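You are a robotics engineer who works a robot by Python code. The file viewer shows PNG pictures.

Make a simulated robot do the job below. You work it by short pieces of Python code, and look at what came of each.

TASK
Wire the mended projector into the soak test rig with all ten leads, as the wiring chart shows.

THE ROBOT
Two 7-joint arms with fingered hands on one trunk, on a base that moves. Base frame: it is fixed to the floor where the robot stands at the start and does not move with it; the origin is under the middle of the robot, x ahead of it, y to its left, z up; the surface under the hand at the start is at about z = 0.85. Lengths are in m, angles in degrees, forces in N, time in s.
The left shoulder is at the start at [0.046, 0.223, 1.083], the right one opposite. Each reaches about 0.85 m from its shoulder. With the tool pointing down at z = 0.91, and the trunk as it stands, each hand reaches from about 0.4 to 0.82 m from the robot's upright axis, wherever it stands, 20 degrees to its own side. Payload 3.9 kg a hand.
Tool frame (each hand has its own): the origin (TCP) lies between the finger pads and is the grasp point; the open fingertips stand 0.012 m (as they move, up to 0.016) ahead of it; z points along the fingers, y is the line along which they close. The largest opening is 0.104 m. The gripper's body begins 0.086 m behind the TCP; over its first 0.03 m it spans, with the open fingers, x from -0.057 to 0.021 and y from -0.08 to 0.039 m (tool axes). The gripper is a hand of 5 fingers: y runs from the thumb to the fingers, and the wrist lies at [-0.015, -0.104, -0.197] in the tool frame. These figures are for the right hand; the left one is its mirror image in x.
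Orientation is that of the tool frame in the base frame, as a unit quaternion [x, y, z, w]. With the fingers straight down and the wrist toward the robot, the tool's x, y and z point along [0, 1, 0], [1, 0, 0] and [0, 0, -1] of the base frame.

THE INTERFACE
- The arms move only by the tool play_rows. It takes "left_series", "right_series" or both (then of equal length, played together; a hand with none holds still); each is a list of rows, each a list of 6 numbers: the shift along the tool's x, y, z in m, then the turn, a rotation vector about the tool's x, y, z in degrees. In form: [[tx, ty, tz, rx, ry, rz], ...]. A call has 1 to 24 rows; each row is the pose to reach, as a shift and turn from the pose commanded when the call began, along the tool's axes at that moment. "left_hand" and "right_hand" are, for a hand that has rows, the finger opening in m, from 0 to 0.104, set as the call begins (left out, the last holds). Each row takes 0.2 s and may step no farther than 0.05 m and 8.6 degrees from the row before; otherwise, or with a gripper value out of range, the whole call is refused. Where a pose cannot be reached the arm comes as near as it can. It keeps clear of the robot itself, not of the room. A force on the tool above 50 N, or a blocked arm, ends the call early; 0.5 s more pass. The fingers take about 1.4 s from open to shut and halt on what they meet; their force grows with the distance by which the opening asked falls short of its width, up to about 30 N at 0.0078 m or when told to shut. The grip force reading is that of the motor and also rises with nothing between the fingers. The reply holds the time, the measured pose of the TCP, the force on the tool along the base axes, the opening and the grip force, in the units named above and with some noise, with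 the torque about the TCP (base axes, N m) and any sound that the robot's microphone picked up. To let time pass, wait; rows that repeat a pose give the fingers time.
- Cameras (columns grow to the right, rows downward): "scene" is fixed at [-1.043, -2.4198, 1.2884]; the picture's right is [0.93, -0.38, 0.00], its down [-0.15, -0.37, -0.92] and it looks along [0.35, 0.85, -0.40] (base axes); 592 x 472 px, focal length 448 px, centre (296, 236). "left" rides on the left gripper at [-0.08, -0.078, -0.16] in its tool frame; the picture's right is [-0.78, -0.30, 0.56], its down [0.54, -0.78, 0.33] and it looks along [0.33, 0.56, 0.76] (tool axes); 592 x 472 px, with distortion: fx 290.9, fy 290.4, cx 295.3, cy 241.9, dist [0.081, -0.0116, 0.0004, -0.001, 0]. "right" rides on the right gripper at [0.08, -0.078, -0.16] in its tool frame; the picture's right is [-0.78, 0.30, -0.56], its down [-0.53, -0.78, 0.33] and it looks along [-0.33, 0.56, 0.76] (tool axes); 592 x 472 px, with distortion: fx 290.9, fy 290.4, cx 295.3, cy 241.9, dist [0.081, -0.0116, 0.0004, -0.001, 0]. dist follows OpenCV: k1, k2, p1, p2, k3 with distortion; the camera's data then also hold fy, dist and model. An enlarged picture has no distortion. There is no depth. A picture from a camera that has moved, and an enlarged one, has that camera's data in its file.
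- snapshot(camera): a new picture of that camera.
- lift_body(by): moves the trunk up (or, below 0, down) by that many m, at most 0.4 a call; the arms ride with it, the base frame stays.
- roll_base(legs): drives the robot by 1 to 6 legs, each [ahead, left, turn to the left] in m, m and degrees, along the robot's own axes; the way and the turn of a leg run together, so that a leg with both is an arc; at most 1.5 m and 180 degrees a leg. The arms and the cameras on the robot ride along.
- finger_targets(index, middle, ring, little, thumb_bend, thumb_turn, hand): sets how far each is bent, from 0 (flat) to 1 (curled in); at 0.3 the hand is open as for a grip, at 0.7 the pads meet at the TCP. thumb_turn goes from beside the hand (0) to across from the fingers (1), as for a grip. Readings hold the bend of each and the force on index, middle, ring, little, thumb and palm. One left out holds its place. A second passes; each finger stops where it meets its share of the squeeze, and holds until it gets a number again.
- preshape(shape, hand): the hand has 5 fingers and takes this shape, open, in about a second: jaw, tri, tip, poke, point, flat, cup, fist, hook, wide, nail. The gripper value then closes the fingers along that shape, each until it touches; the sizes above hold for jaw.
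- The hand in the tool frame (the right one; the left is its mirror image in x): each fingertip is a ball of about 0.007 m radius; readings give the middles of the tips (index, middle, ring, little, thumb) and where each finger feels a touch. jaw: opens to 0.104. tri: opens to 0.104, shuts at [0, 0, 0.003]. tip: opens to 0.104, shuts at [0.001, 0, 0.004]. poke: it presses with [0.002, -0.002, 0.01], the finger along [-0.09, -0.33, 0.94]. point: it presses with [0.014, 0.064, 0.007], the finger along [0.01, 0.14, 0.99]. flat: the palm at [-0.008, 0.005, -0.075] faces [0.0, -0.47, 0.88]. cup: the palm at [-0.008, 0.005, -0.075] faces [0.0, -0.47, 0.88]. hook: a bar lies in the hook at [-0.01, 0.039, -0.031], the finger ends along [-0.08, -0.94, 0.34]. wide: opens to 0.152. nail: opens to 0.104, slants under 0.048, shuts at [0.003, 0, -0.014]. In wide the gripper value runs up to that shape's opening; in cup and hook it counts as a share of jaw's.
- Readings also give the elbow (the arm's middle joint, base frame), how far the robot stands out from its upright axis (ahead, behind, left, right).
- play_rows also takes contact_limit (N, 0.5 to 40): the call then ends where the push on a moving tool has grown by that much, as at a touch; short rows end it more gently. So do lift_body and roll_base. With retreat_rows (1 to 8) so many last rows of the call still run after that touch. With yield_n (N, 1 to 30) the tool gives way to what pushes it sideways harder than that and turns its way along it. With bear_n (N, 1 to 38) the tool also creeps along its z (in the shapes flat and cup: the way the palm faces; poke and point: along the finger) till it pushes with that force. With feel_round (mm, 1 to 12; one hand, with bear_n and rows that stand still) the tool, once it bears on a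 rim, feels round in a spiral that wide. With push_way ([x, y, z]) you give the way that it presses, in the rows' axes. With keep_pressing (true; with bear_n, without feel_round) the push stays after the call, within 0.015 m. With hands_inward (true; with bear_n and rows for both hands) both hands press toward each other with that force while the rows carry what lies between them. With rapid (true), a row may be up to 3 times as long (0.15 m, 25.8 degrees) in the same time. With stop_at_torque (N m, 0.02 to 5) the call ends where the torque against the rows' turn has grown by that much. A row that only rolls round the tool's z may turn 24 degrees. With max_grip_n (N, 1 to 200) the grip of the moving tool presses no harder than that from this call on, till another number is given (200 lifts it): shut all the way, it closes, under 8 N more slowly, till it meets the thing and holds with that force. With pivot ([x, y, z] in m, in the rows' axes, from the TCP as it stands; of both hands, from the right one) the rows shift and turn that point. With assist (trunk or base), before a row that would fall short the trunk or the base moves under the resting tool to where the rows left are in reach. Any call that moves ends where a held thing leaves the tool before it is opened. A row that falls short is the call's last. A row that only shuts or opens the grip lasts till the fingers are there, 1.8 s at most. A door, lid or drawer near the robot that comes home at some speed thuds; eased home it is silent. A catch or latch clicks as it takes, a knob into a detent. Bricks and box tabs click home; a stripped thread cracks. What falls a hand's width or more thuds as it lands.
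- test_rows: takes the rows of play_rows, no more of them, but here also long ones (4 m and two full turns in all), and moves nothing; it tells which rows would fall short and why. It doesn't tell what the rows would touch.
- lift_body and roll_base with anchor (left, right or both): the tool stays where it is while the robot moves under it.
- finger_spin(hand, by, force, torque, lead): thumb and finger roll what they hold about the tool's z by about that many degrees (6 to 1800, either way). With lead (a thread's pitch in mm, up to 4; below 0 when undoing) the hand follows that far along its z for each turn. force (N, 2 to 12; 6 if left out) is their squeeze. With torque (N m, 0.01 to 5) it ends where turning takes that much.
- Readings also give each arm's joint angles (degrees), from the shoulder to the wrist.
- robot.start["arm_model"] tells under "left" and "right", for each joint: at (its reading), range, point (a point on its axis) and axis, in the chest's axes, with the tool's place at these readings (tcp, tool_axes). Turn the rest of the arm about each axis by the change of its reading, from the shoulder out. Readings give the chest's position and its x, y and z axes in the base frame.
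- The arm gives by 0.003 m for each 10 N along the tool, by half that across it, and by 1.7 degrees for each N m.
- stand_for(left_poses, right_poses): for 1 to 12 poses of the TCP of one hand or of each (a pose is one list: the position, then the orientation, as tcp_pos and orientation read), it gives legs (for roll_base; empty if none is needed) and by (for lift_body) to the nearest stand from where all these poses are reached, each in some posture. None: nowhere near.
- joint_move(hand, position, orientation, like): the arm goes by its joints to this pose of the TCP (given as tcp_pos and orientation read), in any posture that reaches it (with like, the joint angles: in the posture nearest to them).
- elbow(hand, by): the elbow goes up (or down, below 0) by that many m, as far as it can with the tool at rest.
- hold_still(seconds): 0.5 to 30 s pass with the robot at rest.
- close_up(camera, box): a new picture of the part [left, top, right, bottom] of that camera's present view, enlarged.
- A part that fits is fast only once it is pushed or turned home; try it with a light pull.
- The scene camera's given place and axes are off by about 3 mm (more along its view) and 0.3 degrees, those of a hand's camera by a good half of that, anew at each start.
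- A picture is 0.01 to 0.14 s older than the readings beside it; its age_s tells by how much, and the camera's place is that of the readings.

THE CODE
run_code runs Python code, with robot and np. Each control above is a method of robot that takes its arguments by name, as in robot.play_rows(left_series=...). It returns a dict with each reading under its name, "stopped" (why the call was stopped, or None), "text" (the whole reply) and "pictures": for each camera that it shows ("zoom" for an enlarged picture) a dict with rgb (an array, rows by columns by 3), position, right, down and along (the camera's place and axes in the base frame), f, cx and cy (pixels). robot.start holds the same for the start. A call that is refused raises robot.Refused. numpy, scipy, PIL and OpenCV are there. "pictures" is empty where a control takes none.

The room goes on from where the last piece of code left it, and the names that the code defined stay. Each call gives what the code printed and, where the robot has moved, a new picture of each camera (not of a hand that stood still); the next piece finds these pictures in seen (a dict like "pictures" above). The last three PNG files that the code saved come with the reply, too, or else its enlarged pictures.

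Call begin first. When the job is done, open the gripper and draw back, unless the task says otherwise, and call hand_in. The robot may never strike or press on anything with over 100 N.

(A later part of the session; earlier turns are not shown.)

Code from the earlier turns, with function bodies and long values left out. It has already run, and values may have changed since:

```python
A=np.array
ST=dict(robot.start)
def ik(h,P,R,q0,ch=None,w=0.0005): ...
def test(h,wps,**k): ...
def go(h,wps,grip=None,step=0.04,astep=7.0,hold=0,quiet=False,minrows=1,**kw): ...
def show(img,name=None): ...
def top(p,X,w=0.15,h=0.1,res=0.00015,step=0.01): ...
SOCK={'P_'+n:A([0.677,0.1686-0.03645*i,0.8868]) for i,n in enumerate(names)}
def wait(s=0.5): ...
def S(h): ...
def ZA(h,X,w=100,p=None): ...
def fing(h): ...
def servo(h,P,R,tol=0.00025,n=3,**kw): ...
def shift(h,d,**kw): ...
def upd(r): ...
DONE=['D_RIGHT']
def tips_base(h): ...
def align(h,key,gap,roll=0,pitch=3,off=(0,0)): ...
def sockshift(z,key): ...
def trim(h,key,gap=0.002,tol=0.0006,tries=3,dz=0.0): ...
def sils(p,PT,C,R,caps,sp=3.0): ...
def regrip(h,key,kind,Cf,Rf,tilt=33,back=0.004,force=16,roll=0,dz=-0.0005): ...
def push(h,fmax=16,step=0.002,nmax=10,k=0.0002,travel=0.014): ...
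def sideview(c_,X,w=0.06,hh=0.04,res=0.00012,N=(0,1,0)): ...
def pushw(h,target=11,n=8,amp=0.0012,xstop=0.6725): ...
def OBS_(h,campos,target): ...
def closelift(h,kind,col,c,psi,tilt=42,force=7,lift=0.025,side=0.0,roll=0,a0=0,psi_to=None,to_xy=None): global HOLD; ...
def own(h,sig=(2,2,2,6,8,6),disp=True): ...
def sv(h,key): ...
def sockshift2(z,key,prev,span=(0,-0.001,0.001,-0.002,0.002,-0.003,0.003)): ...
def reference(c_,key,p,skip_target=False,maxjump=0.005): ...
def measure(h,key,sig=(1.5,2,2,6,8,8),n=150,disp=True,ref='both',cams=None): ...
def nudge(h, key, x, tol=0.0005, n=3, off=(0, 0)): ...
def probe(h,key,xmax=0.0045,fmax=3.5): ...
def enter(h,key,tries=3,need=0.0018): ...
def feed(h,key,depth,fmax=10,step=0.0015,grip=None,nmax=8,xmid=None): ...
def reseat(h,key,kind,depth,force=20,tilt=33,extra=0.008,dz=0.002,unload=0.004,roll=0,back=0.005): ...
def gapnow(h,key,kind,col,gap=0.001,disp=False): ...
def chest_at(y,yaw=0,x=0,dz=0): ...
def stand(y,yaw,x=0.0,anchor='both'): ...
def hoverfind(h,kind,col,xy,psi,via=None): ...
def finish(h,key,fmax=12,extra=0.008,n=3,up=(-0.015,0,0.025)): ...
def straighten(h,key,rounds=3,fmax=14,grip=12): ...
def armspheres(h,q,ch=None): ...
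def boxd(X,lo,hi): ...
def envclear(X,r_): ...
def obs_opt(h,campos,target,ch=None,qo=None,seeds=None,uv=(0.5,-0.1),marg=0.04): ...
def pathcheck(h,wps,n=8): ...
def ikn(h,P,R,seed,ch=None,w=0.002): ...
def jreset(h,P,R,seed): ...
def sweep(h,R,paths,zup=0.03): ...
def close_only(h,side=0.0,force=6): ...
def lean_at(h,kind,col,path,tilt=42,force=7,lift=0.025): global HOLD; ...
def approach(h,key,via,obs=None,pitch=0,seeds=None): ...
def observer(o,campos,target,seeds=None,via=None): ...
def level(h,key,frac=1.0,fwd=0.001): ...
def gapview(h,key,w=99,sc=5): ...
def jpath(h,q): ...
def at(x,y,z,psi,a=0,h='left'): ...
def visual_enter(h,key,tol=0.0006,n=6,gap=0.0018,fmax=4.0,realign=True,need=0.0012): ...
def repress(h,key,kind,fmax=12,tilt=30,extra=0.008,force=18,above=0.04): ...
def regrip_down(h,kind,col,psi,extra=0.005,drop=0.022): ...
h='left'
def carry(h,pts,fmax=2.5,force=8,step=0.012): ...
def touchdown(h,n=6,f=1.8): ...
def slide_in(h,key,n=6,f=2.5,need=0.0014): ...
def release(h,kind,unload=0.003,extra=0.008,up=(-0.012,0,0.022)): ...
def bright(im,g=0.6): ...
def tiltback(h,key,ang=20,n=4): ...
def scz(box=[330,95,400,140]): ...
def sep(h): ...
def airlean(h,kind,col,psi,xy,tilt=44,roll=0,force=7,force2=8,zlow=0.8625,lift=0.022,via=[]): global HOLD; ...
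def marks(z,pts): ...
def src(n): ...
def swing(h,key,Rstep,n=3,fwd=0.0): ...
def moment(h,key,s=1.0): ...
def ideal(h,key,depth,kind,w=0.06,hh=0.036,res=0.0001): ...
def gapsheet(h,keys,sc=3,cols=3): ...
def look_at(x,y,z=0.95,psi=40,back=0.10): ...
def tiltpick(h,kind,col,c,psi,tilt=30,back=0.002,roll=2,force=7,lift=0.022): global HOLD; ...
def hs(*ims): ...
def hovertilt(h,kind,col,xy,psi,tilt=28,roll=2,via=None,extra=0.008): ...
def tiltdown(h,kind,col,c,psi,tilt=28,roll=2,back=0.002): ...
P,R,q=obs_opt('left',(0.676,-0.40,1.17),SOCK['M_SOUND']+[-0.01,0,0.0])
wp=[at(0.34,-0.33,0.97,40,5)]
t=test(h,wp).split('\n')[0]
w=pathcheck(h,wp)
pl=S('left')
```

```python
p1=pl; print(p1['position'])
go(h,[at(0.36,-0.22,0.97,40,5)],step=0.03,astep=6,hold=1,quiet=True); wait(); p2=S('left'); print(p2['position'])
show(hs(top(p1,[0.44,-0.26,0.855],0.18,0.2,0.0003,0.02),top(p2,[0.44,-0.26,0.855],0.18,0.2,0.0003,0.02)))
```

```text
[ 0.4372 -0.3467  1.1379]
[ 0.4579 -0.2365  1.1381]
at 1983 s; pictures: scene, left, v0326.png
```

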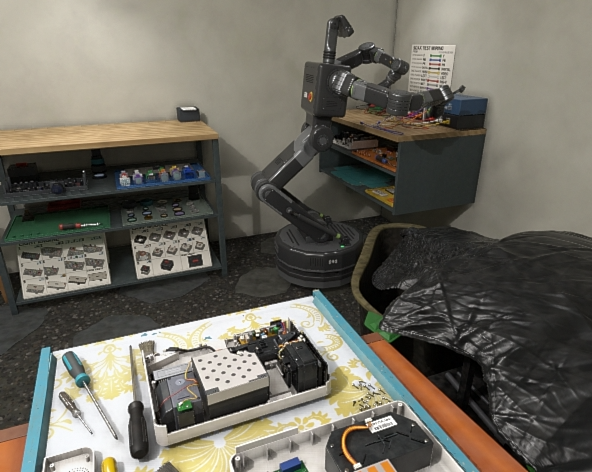

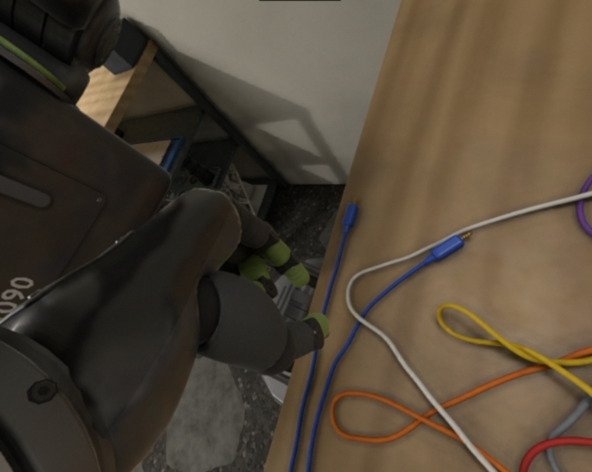

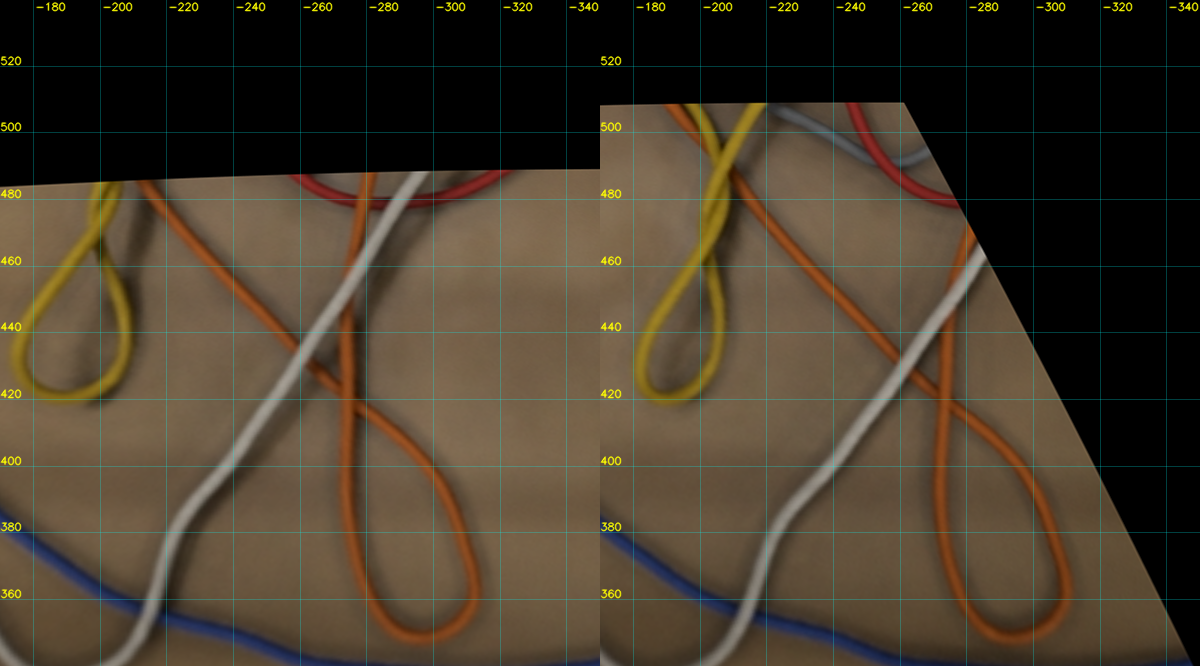

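```python
pts=[(0.39,-0.23,0.95,0),(0.39,-0.231,0.90,-38),(0.39,-0.231,0.86,-38),(0.39,-0.231,0.93,-38),(0.44,-0.17,0.935,-55),(0.485,-0.135,0.93,-68),(0.485,-0.135,0.875,-68)]
wp=[at(*p) for p in pts]; print(test(h,wp).split('\n')[0]); w=pathcheck(h,wp)
for p in pts:
    q,e=ik(h,*at(*p),A(ST[h+'_joint angles'],float)); print(p,q.round(0),round(e,2))
```

```text
every row is in reach
path: env -0.036 other 0.126 ikerr 0.0 end q [ 114.   36. -118.  121. -120.   85.  -61.]
(0.39, -0.23, 0.95, 0) [ 117.    7. -106.   99.  -68.  112.    4.] 0.0
(0.39, -0.231, 0.9, -38) [ 120.    7. -114.  114.  -88.   97.  -19.] 0.0
(0.39, -0.231, 0.86, -38) [ 116.    5. -119.  114.  -91.   93.  -16.] 0.0
(0.39, -0.231, 0.93, -38) [ 122.    9. -110.  114.  -85.  101.  -21.] 0.0
(0.44, -0.17, 0.935, -55) [ 128.   23. -119.  122.  -98.   89.  -44.] 0.0
(0.485, -0.135, 0.93, -68) [ 132.   32. -128.  121. -107.   75.  -61.] 0.0
(0.485, -0.135, 0.875, -68) [ 127.   28. -134.  121. -114.   71.  -54.] 0.0
at 1983 s; pictures: scene
```

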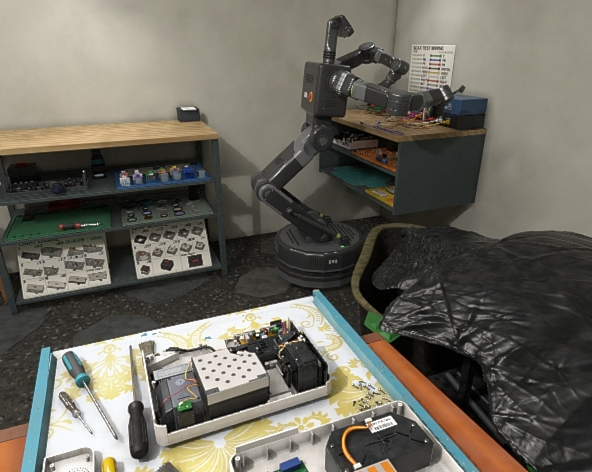

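```python
go(h,[at(0.39,-0.23,0.95,0),at(0.398,-0.2375,0.91,-40),at(0.398,-0.2375,0.875,-40)],grip=0.014,step=0.025,astep=6,hold=1)
servo(h,*at(0.398,-0.2375,0.872,-40),tol=0.001,n=1)
r=shift(h,[0,0,-0.013],step=0.003,contact_limit=2.5,quiet=True); print(r['stopped'],tips_base(h)); wait()
pl=S('left'); show(hs(ZA('left',[0.398,-0.2375,0.86],120,pl)['rgb'],ZA('right',[0.398,-0.2375,0.86],99)['rgb']))
```

```text
left P=[ 0.3971 -0.2393  0.879 ] F=[0.0, -0.4, 0.1] gap=0.014 gf=0.1 q=[119.1, 5.3, -116.6, 112.9, -89.7, 94.6, -20.4]
servo err mm [-0.72 -1.52 -0.2 ] F [0.0, -0.6, -0.7]
None (array([ 0.4074, -0.2264,  0.8588]), array([ 0.388 , -0.2494,  0.8594]))
at 1989 s; pictures: scene, left, v0327.png
```

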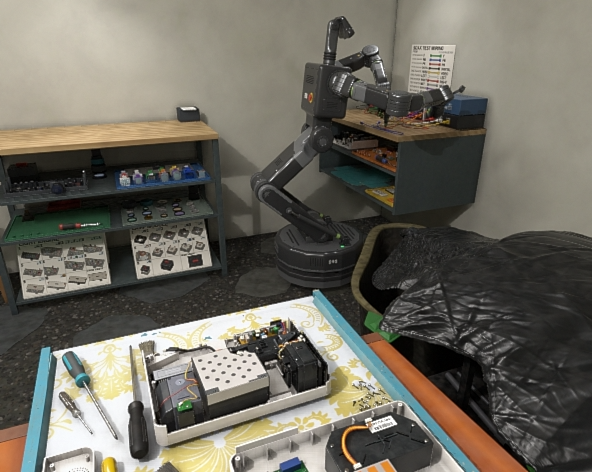

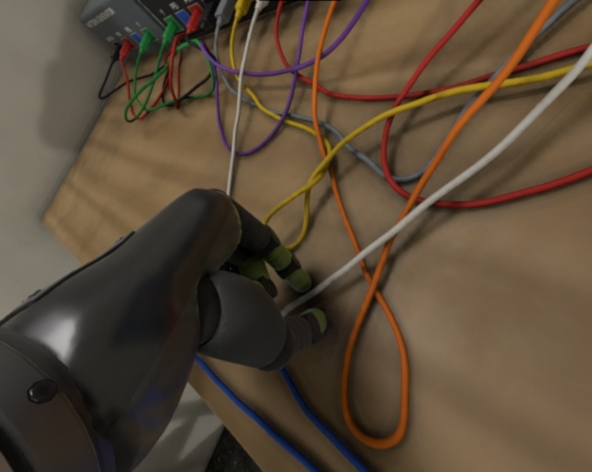

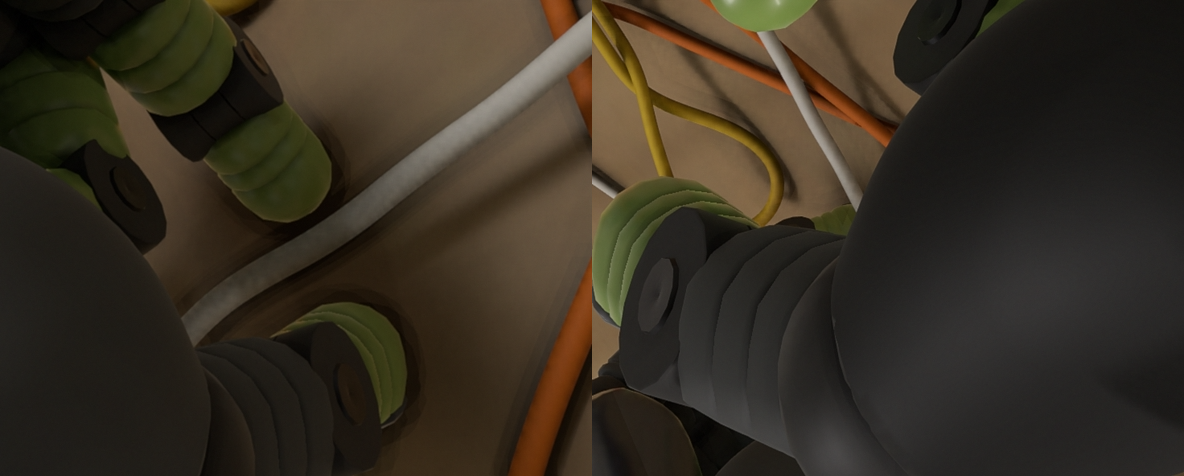

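```python
shift(h,[0.0085,-0.006,0],step=0.004,hold=1,quiet=True)
shift(h,[0,0,0],grip=0.0,max_grip_n=5,hold=4,quiet=True); fing(h); print(sep(h))
shift(h,[0,0,0.03],step=0.008,hold=1,quiet=True); fing(h); print(sep(h)); wait()
show(ZA('left',sum(tips_base(h))/2,200)['rgb'])
```

```text
tips tool [-0.0014  0.0065  0.0048] [-0.0007 -0.0053  0.0046] base [ 0.4098 -0.24    0.8587] [ 0.4017 -0.2486  0.8589]
touch [None, None, None, None, [-0.0026, -0.0102, 0.0127]] ff [0.1, 0.1, 0.0, 0.0, 1.0, 0.1] gap 0.0 F [0.5, -1.0, 0.9]
11.8
tips tool [-0.0014  0.0065  0.0048] [-0.0007 -0.0053  0.0046] base [ 0.4096 -0.2382  0.887 ] [ 0.4015 -0.2468  0.8872]
touch None ff [0.1, 0.1, 0.1, 0.0, 0.0, 0.1] gap 0.0 F [-0.2, -0.1, -0.6]
11.8
at 1994 s; pictures: scene, left, v0328.png
```

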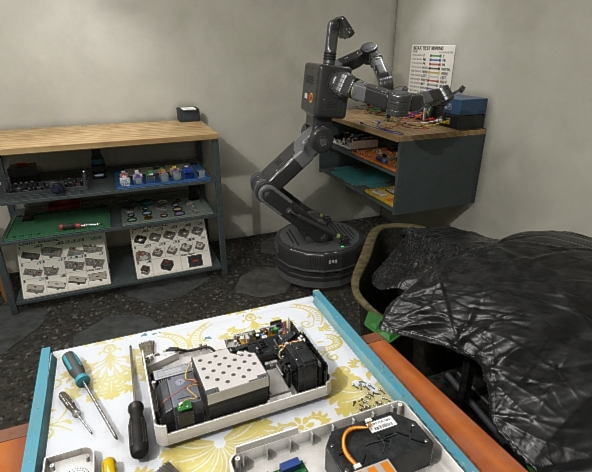

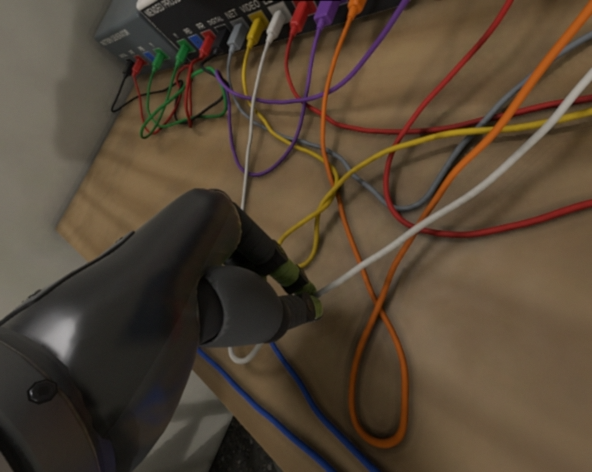

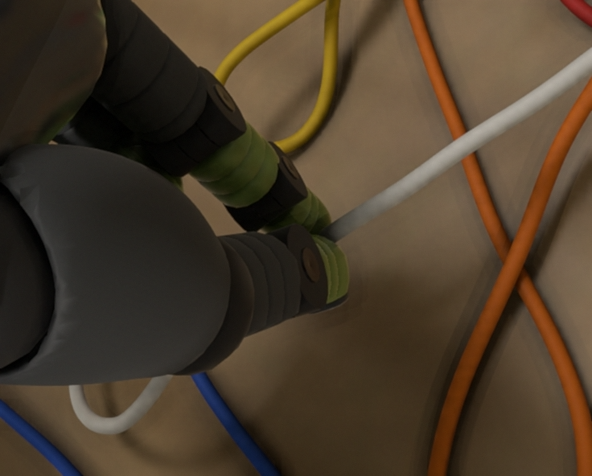

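```python
ok=carry(h,[(0.41,-0.235,0.93,-40),(0.445,-0.18,0.94,-55),(0.485,-0.135,0.935,-68)],force=5,fmax=2.0)
P,R,q=obs_opt('right',(0.42,-0.60,1.10),(0.42,-0.12,0.87),uv=(0.55,-0.15)); w=pathcheck('right',[(P,R)]); t=test('right',[(P,R)]).split('\n')[0]; print(t[:80])
if 'every' in t and w[0]>0 and w[1]>0.02: go('right',[(P,R)],step=0.03,astep=6,hold=1)
wait(); show(ZA('right',[0.44,-0.13,0.88],200)['rgb'])
```

```text
(0.41, -0.235, 0.93, -40) [1.5, 0.1, -0.1] 0.0 0.0 [124.3, 8.9, -111.9, 112.1, -85.2, 98.3, -26.3]
(0.445, -0.18, 0.94, -55) [1.4, -1.9, -0.5] 0.0 0.0 [127.0, 23.3, -114.9, 120.0, -97.1, 92.5, -45.2]
PULL
q [ 73.  75. -65. 112. -47.  72. -94.] cam [ 0.42 -0.6   1.1 ] img [ 0.5 -0.1] clear 0.056 other 0.173 tcp [ 0.3338 -0.4648  0.9887]
path: env 0.056 other 0.170 ikerr 0.0 end q [ 73.  75. -65. 112. -47.  72. -94.]
every row is in reach
right P=[ 0.336  -0.4657  0.9864] F=[0.7, -0.4, -1.0] gap=0.0219 gf=0.0 q=[71.1, 74.5, -62.8, 111.6, -47.7, 72.7, -94.2]
at 1999 s; pictures: scene, right, left, v0329.png
```

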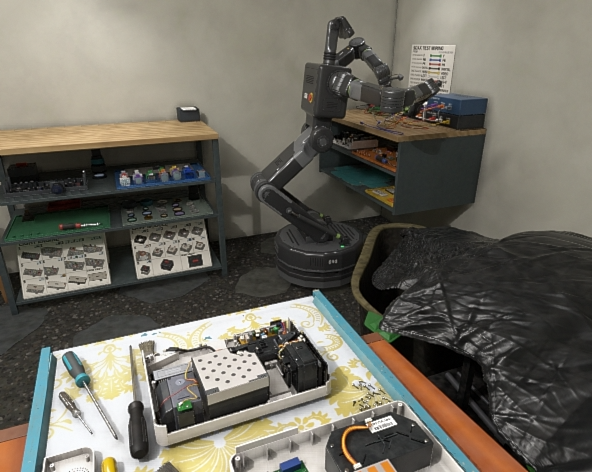

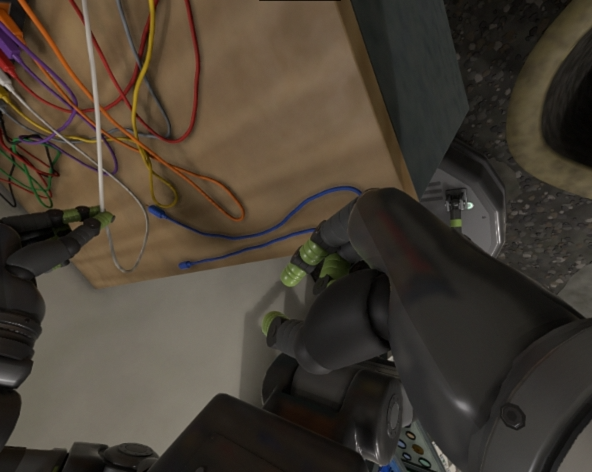

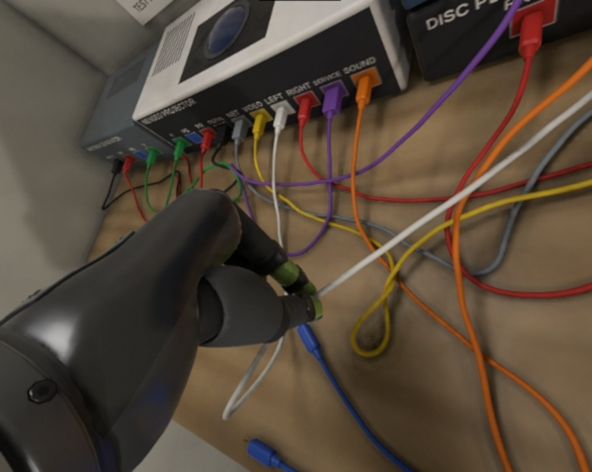

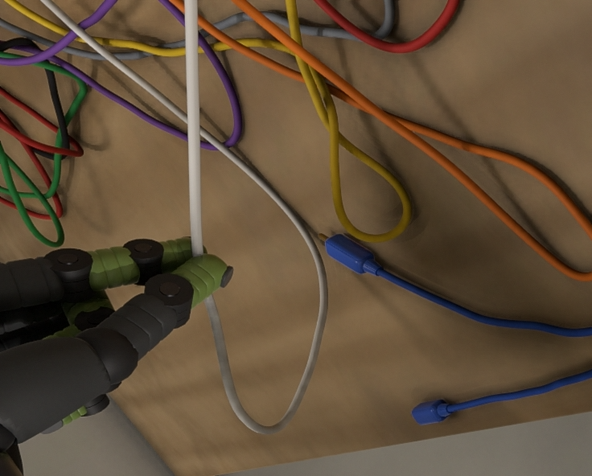

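```python
ok=carry(h,[(0.475,-0.175,0.935,-60),(0.515,-0.14,0.92,-70),(0.52,-0.135,0.89,-72)],force=5,fmax=2.0)
wait(); show(ZA('right',[0.45,-0.11,0.87],200)['rgb'])
```

```text
(0.475, -0.175, 0.935, -60) [0.3, -1.1, -0.8] 0.0 0.0 [125.7, 25.8, -116.6, 117.2, -102.3, 88.5, -53.8]
(0.515, -0.14, 0.92, -70) [-0.7, -0.1, 0.2] 0.1 0.0 [124.6, 34.2, -121.2, 116.2, -111.2, 78.5, -68.2]
(0.52, -0.135, 0.89, -72) [-0.2, -0.4, 1.2] 0.0 0.0 [121.1, 34.7, -123.1, 115.6, -115.9, 75.8, -68.3]
at 2003 s; pictures: scene, left, v0330.png
```

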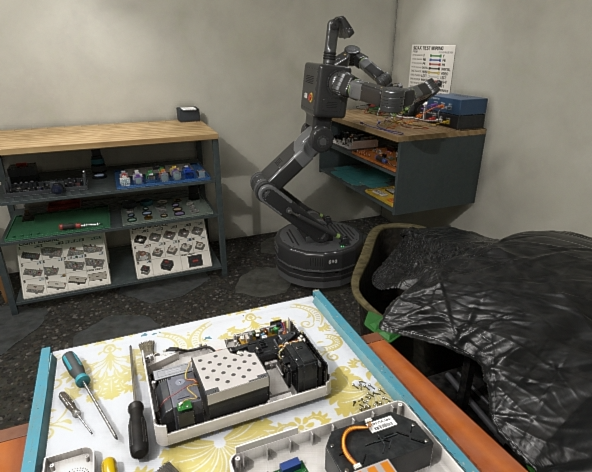

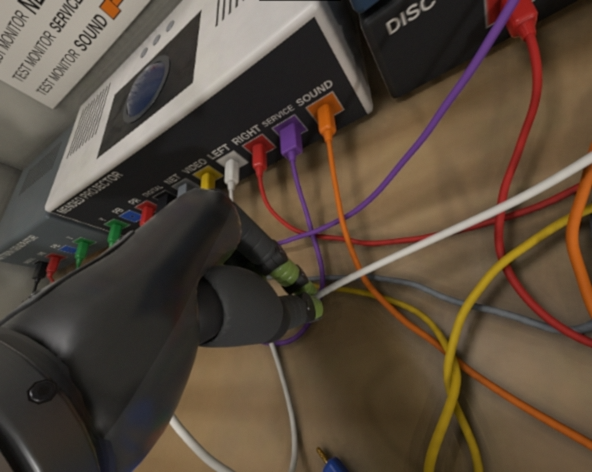

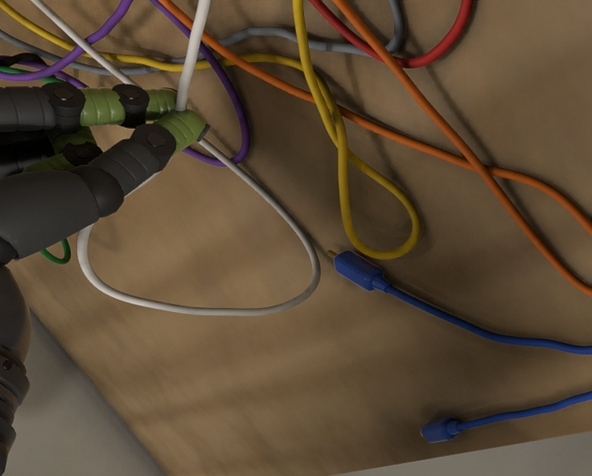

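```python
shift(h,[0,0,-0.014],step=0.005,hold=1,quiet=True); print(ST[h+'_force'])
shift(h,[0,0,0],grip=0.02,hold=4,quiet=True)
shift(h,[0,0,0.05],step=0.012,hold=1,quiet=True); print(ST[h+'_force'])
wp=[at(0.47,-0.17,0.96,-30,3),at(0.40,-0.22,0.97,40,5)]; t=test(h,wp).split('\n')[0]; print(t); w=pathcheck(h,wp); assert 'every' in t and w[1]>0.01
go(h,wp,step=0.03,astep=6,hold=1); wait()
pl=S('left'); show(top(pl,[0.42,-0.10,0.855],0.32,0.28,0.0003,0.02)); show(ZA('right',[0.45,-0.11,0.87],220)['rgb'])
```

```text
[1.1, -0.3, 0.4]
[-0.4, -0.7, 0.3]
every row is in reach
path: env 0.037 other 0.152 ikerr 0.0 end q [ 124.    7. -115.   87.  -47.  107.   29.]
left P=[ 0.3993 -0.2214  0.9754] F=[-0.1, -1.1, -0.8] gap=0.0209 gf=0.1 q=[125.9, 5.7, -118.1, 87.4, -44.3, 105.4, 27.4]
at 2013 s; pictures: scene, left, v0331.png, v0332.png
```

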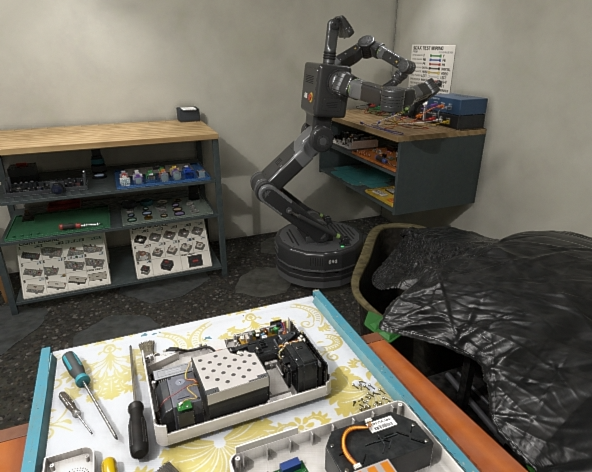

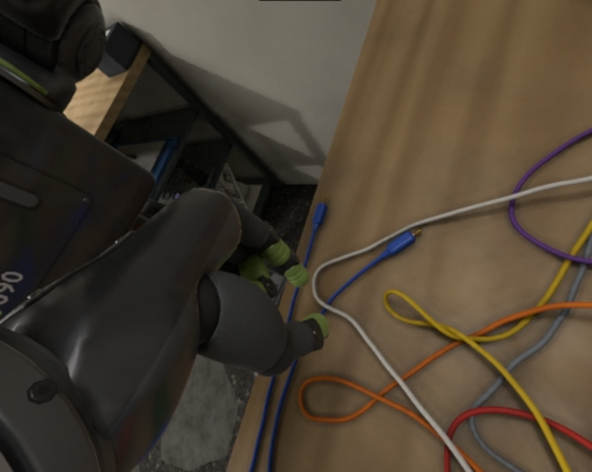

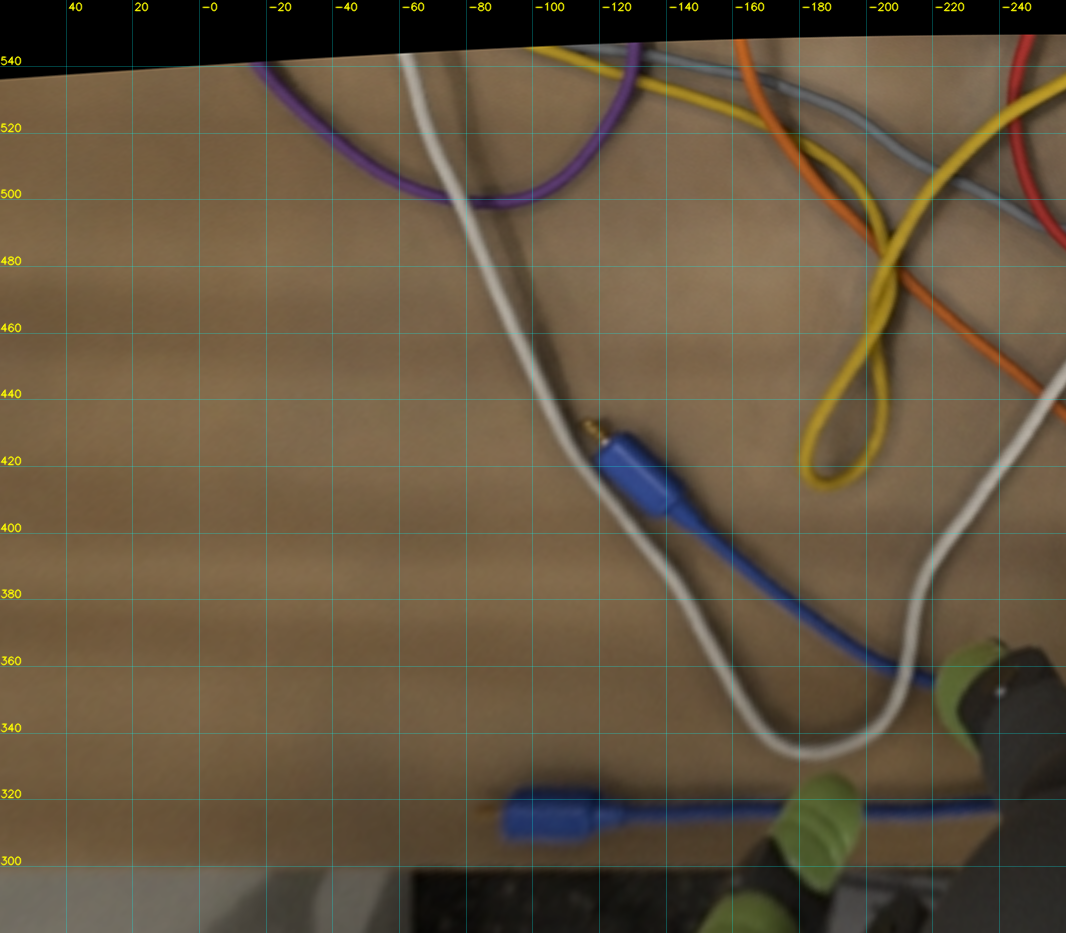

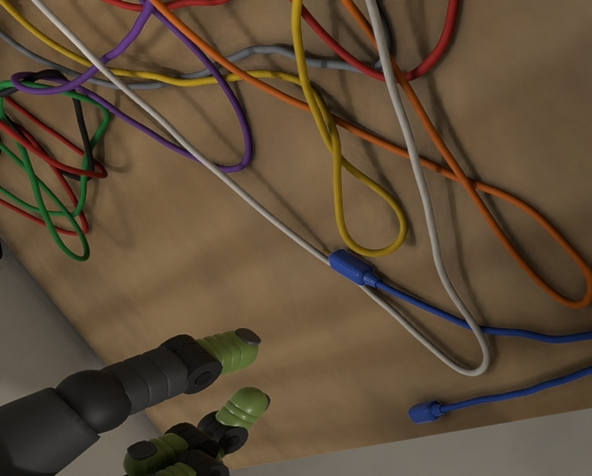

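```python
p1=pl
go(h,[at(0.42,-0.12,0.96,40,5)],step=0.03,astep=6,hold=1,quiet=True); wait(); p2=S('left'); print(p1['position'],p2['position'])
z2=ZA('left',[0.44,-0.11,0.855],220,p2)
show(hs(top(p1,[0.44,-0.12,0.853],0.12,0.14,0.0002,0.01),top(z2,[0.44,-0.12,0.853],0.12,0.14,0.0002,0.01)))
```

```text
[ 0.4978 -0.237   1.1373] [ 0.5186 -0.1389  1.1289]
at 2015 s; pictures: scene, left, v0333.png
```

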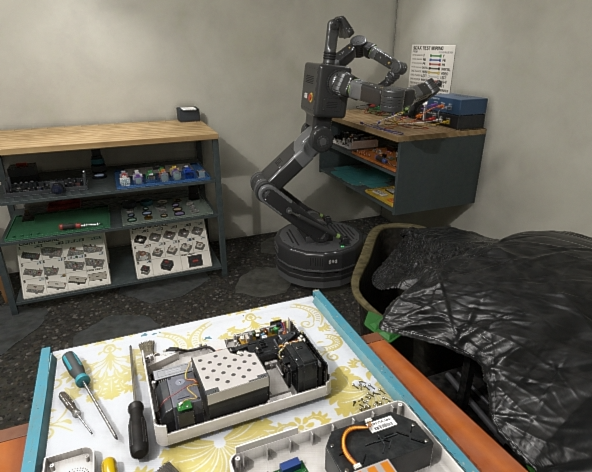

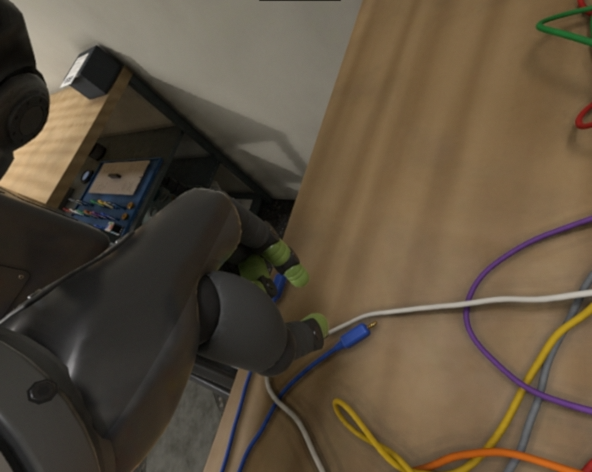

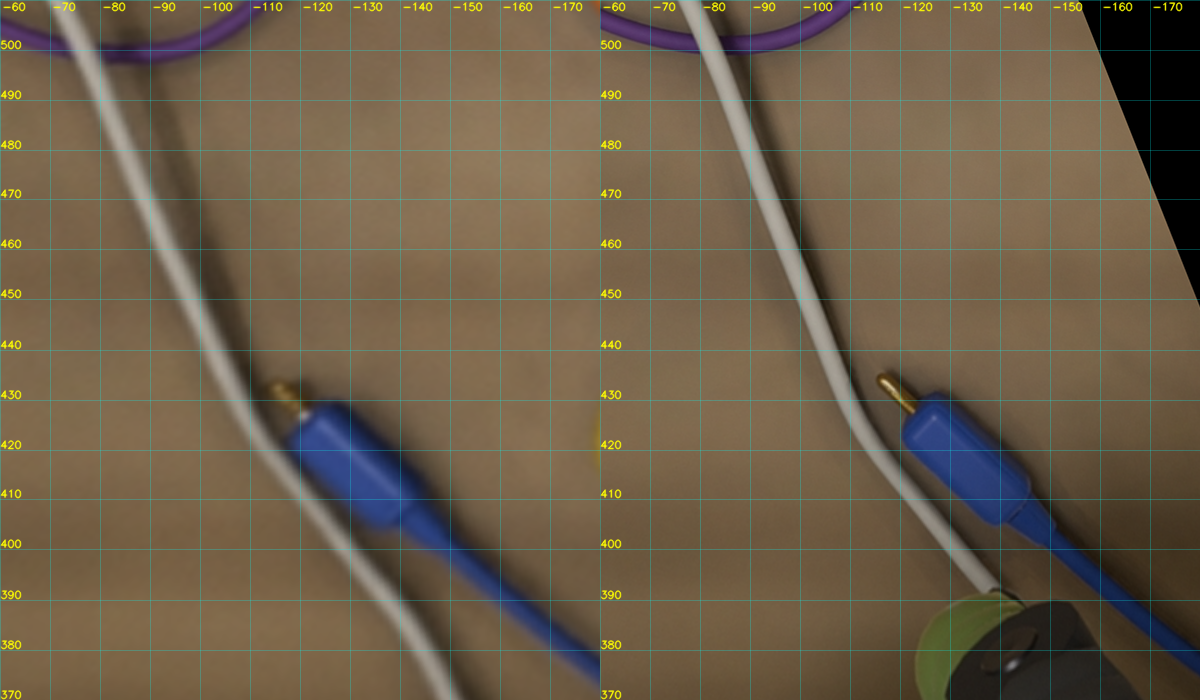

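```python
go(h,[at(0.455,-0.100,0.91,23),at(0.455,-0.100,0.878,23)],grip=0.013,step=0.025,astep=6,hold=1,quiet=True)
servo(h,*at(0.455,-0.100,0.874,23),tol=0.001,n=1)
r=shift(h,[0,0,-0.015],step=0.003,contact_limit=2.5,quiet=True); print(r['stopped'],tips_base(h))
shift(h,[0,0,0],grip=0.0,max_grip_n=4,hold=4,quiet=True); print(sep(h),ST[h+'_finger forces'])
shift(h,[0,0,0.033],step=0.008,hold=1,quiet=True); print(ST[h+'_force']); wait()
show(ZA('right',[0.42,-0.14,0.87],140)['rgb'])
```

```text
servo err mm [-1.13 -0.69  0.7 ] F [0.4, -0.3, 0.1]
None (array([ 0.4517, -0.0866,  0.8591]), array([ 0.4606, -0.1134,  0.8601]))
11.3 [0.1, 0.1, 0.1, 0.0, 0.0, 0.0]
[0.8, -0.3, 0.9]
at 2023 s; pictures: scene, left, v0334.png
```

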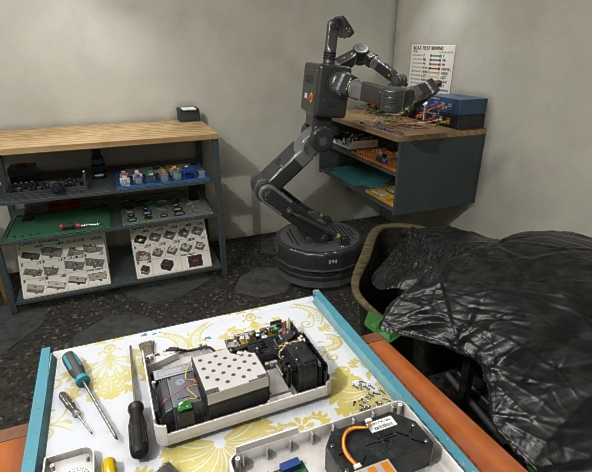

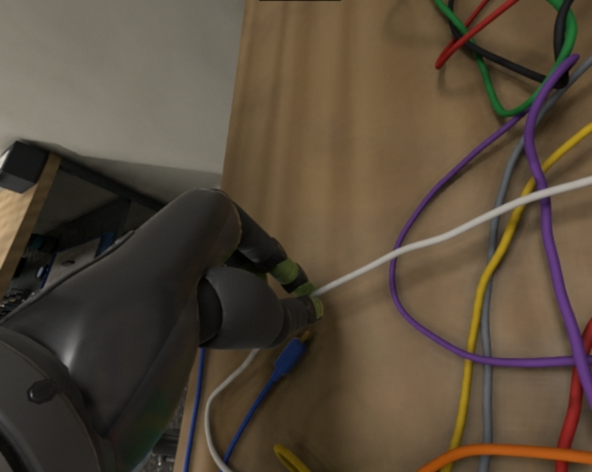

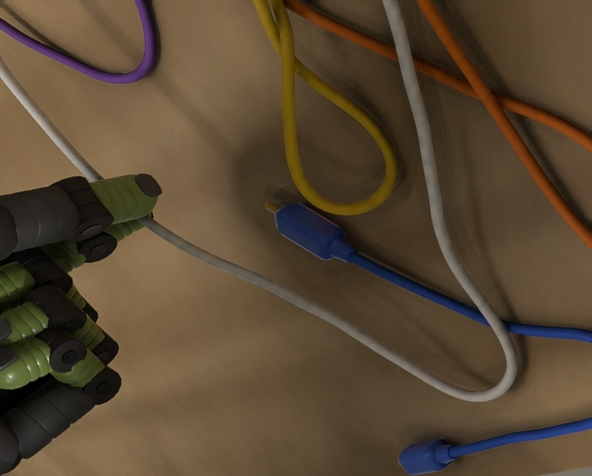

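```python
ok=carry(h,[(0.455,-0.102,0.905,23),(0.468,-0.152,0.905,12),(0.468,-0.150,0.862,12)],force=4,fmax=2.0)
wait(); show(ZA('right',[0.42,-0.15,0.87],140)['rgb'])
```

```text
(0.455, -0.102, 0.905, 23) [2.1, 0.4, -0.8] 0.1 0.0002 [121.3, 22.3, -124.9, 96.4, -65.2, 101.9, 2.5]
PULL
at 2025 s; pictures: scene, left, v0335.png
```

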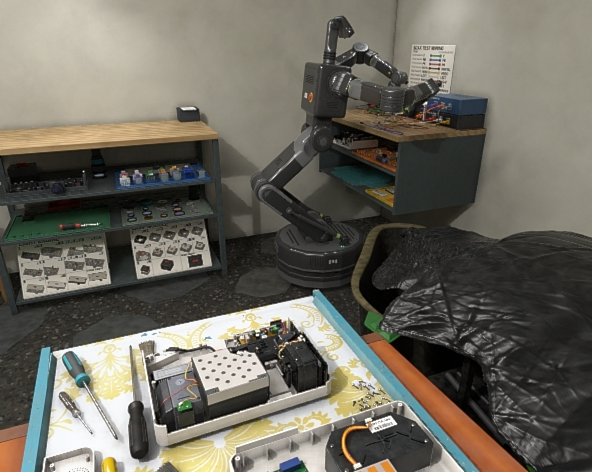

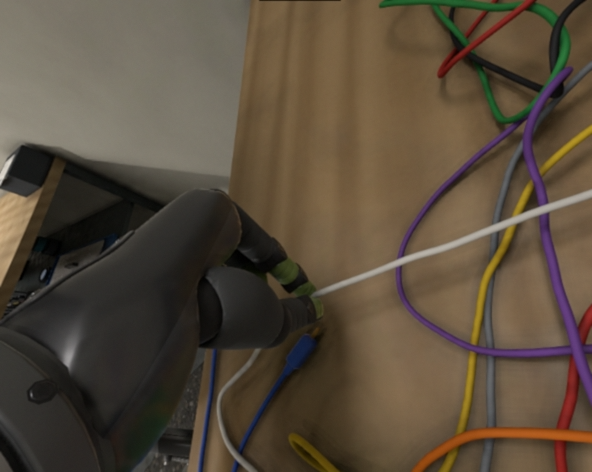

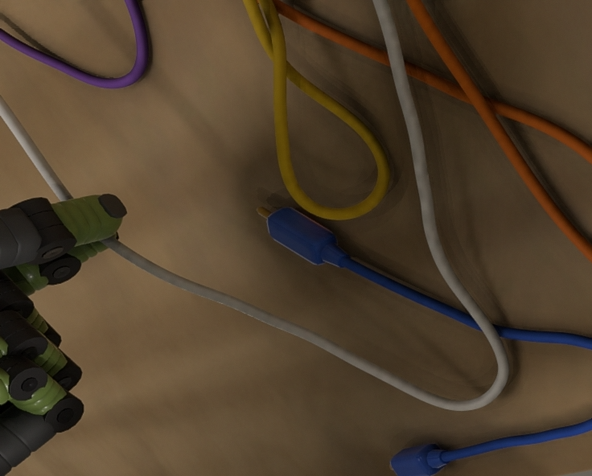

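```python
ok=carry(h,[(0.468,-0.104,0.902,23),(0.486,-0.152,0.90,15),(0.488,-0.152,0.863,15)],force=4,fmax=2.0)
wait(); show(ZA('right',[0.43,-0.15,0.87],140)['rgb'])
```

```text
(0.468, -0.104, 0.902, 23) [-0.3, 0.2, 0.5] 0.1 0.0002 [120.2, 21.3, -125.0, 93.1, -65.9, 102.3, 0.4]
(0.486, -0.152, 0.9, 15) [0.4, -0.8, -0.6] 0.0 0.0002 [117.6, 13.6, -122.5, 86.3, -68.3, 103.0, -5.4]
(0.488, -0.152, 0.863, 15) [0.2, -0.7, 0.7] 0.1 0.0002 [114.8, 12.1, -125.7, 85.1, -69.4, 98.7, -5.2]
at 2029 s; pictures: scene, left, v0336.png
```

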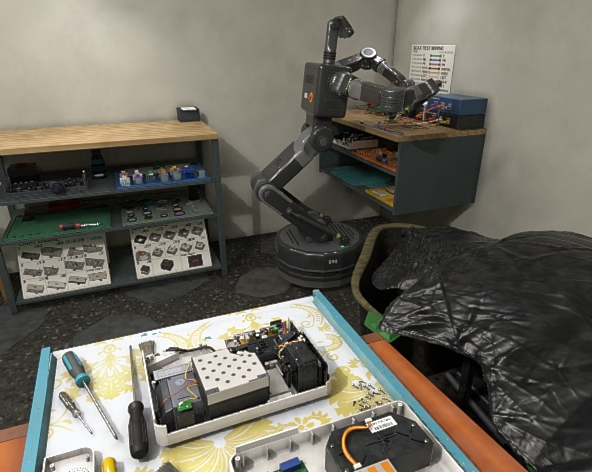

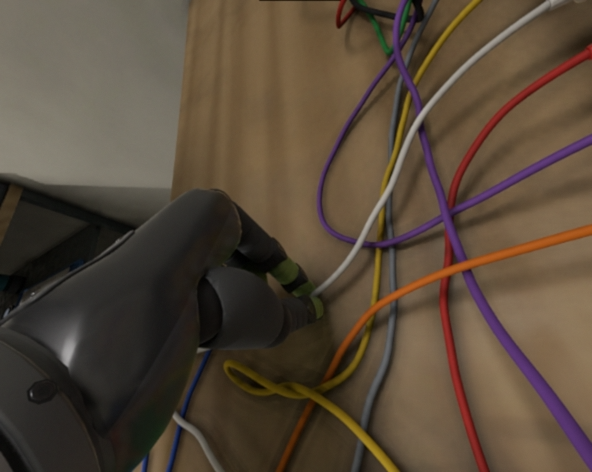

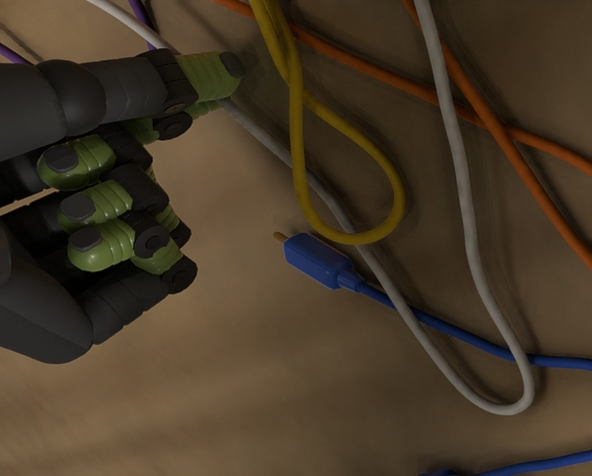

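```python
ok=carry(h,[(0.483,-0.128,0.860,20)],force=4,fmax=3.0,step=0.006)
shift(h,[0,0,0],grip=0.006,hold=3,quiet=True); shift(h,[0,0,0],grip=0.016,hold=3,quiet=True)
shift(h,[0,0.008,0.0],step=0.003,hold=1,quiet=True)
shift(h,[0,0,0.04],step=0.008,hold=1,quiet=True); print(ST[h+'_force'])
go(h,[at(0.45,-0.17,0.95,30,3),at(0.40,-0.22,0.96,40,5)],step=0.03,astep=6,hold=1); wait()
pl=S('left'); z=ZA('left',[0.41,-0.14,0.855],240,pl); show(top(z,[0.40,-0.14,0.855],0.2,0.18,0.0002,0.01)); show(ZA('right',[0.42,-0.14,0.87],140)['rgb'])
```

```text
(0.483, -0.128, 0.86, 20) [-0.3, -0.1, -0.1] 0.0 0.0002 [115.1, 15.8, -126.7, 87.2, -68.3, 98.6, -2.0]
[0.0, 0.3, -1.5]
left P=[ 0.3991 -0.2213  0.9638] F=[-0.2, -0.7, 0.1] gap=0.0142 gf=0.1 q=[125.6, 5.7, -118.4, 87.9, -44.9, 104.6, 27.6]
at 2038 s; pictures: scene, left, v0337.png, v0338.png
```

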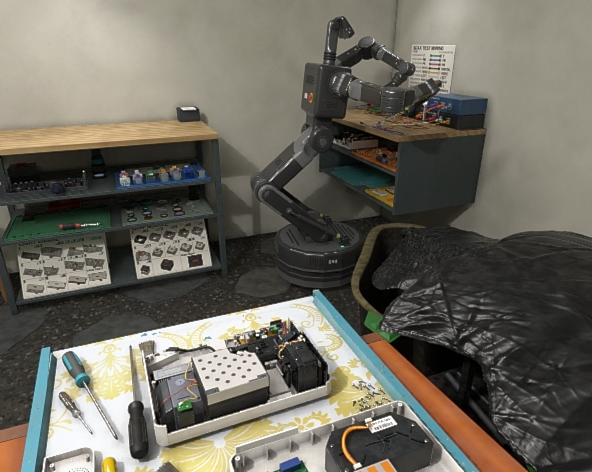

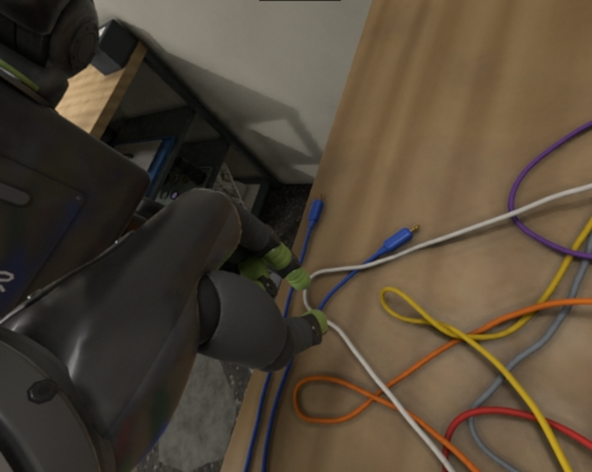

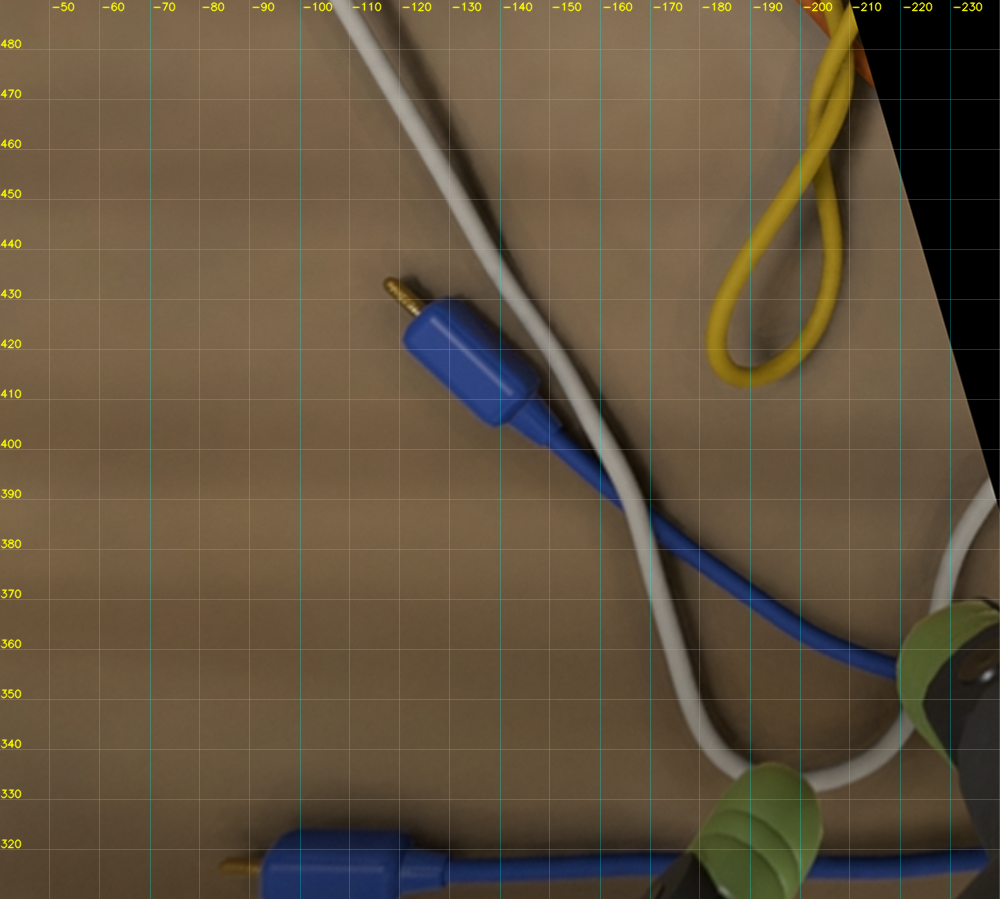

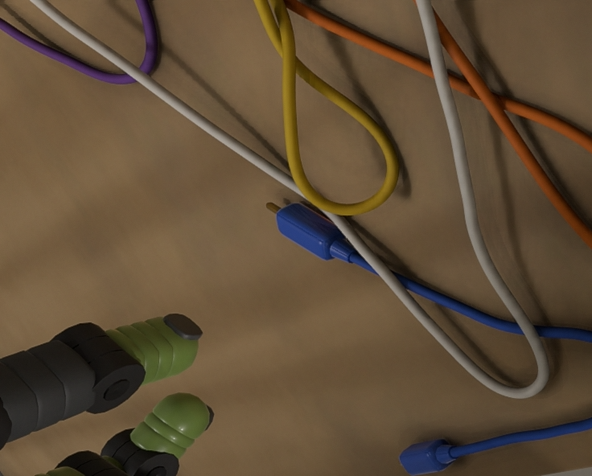

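```python
c,psi=hoverfind(h,'rca','blue',(0.316,-0.105),90); print(ST[h+'_elbow'])
```

```text
left P=[ 0.3157 -0.1106  0.8956] F=[-0.7, 0.1, 0.5] gap=0.0188 gf=0.1 q=[123.1, 39.0, -126.0, 116.6, -41.3, 78.0, 64.3]
plug at [ 0.3161 -0.1055  0.8567] [88.7 -0.1  3.2] 58.0
[0.3348, 0.1393, 1.2138]
at 2041 s; pictures: scene, left, v0339.png
```

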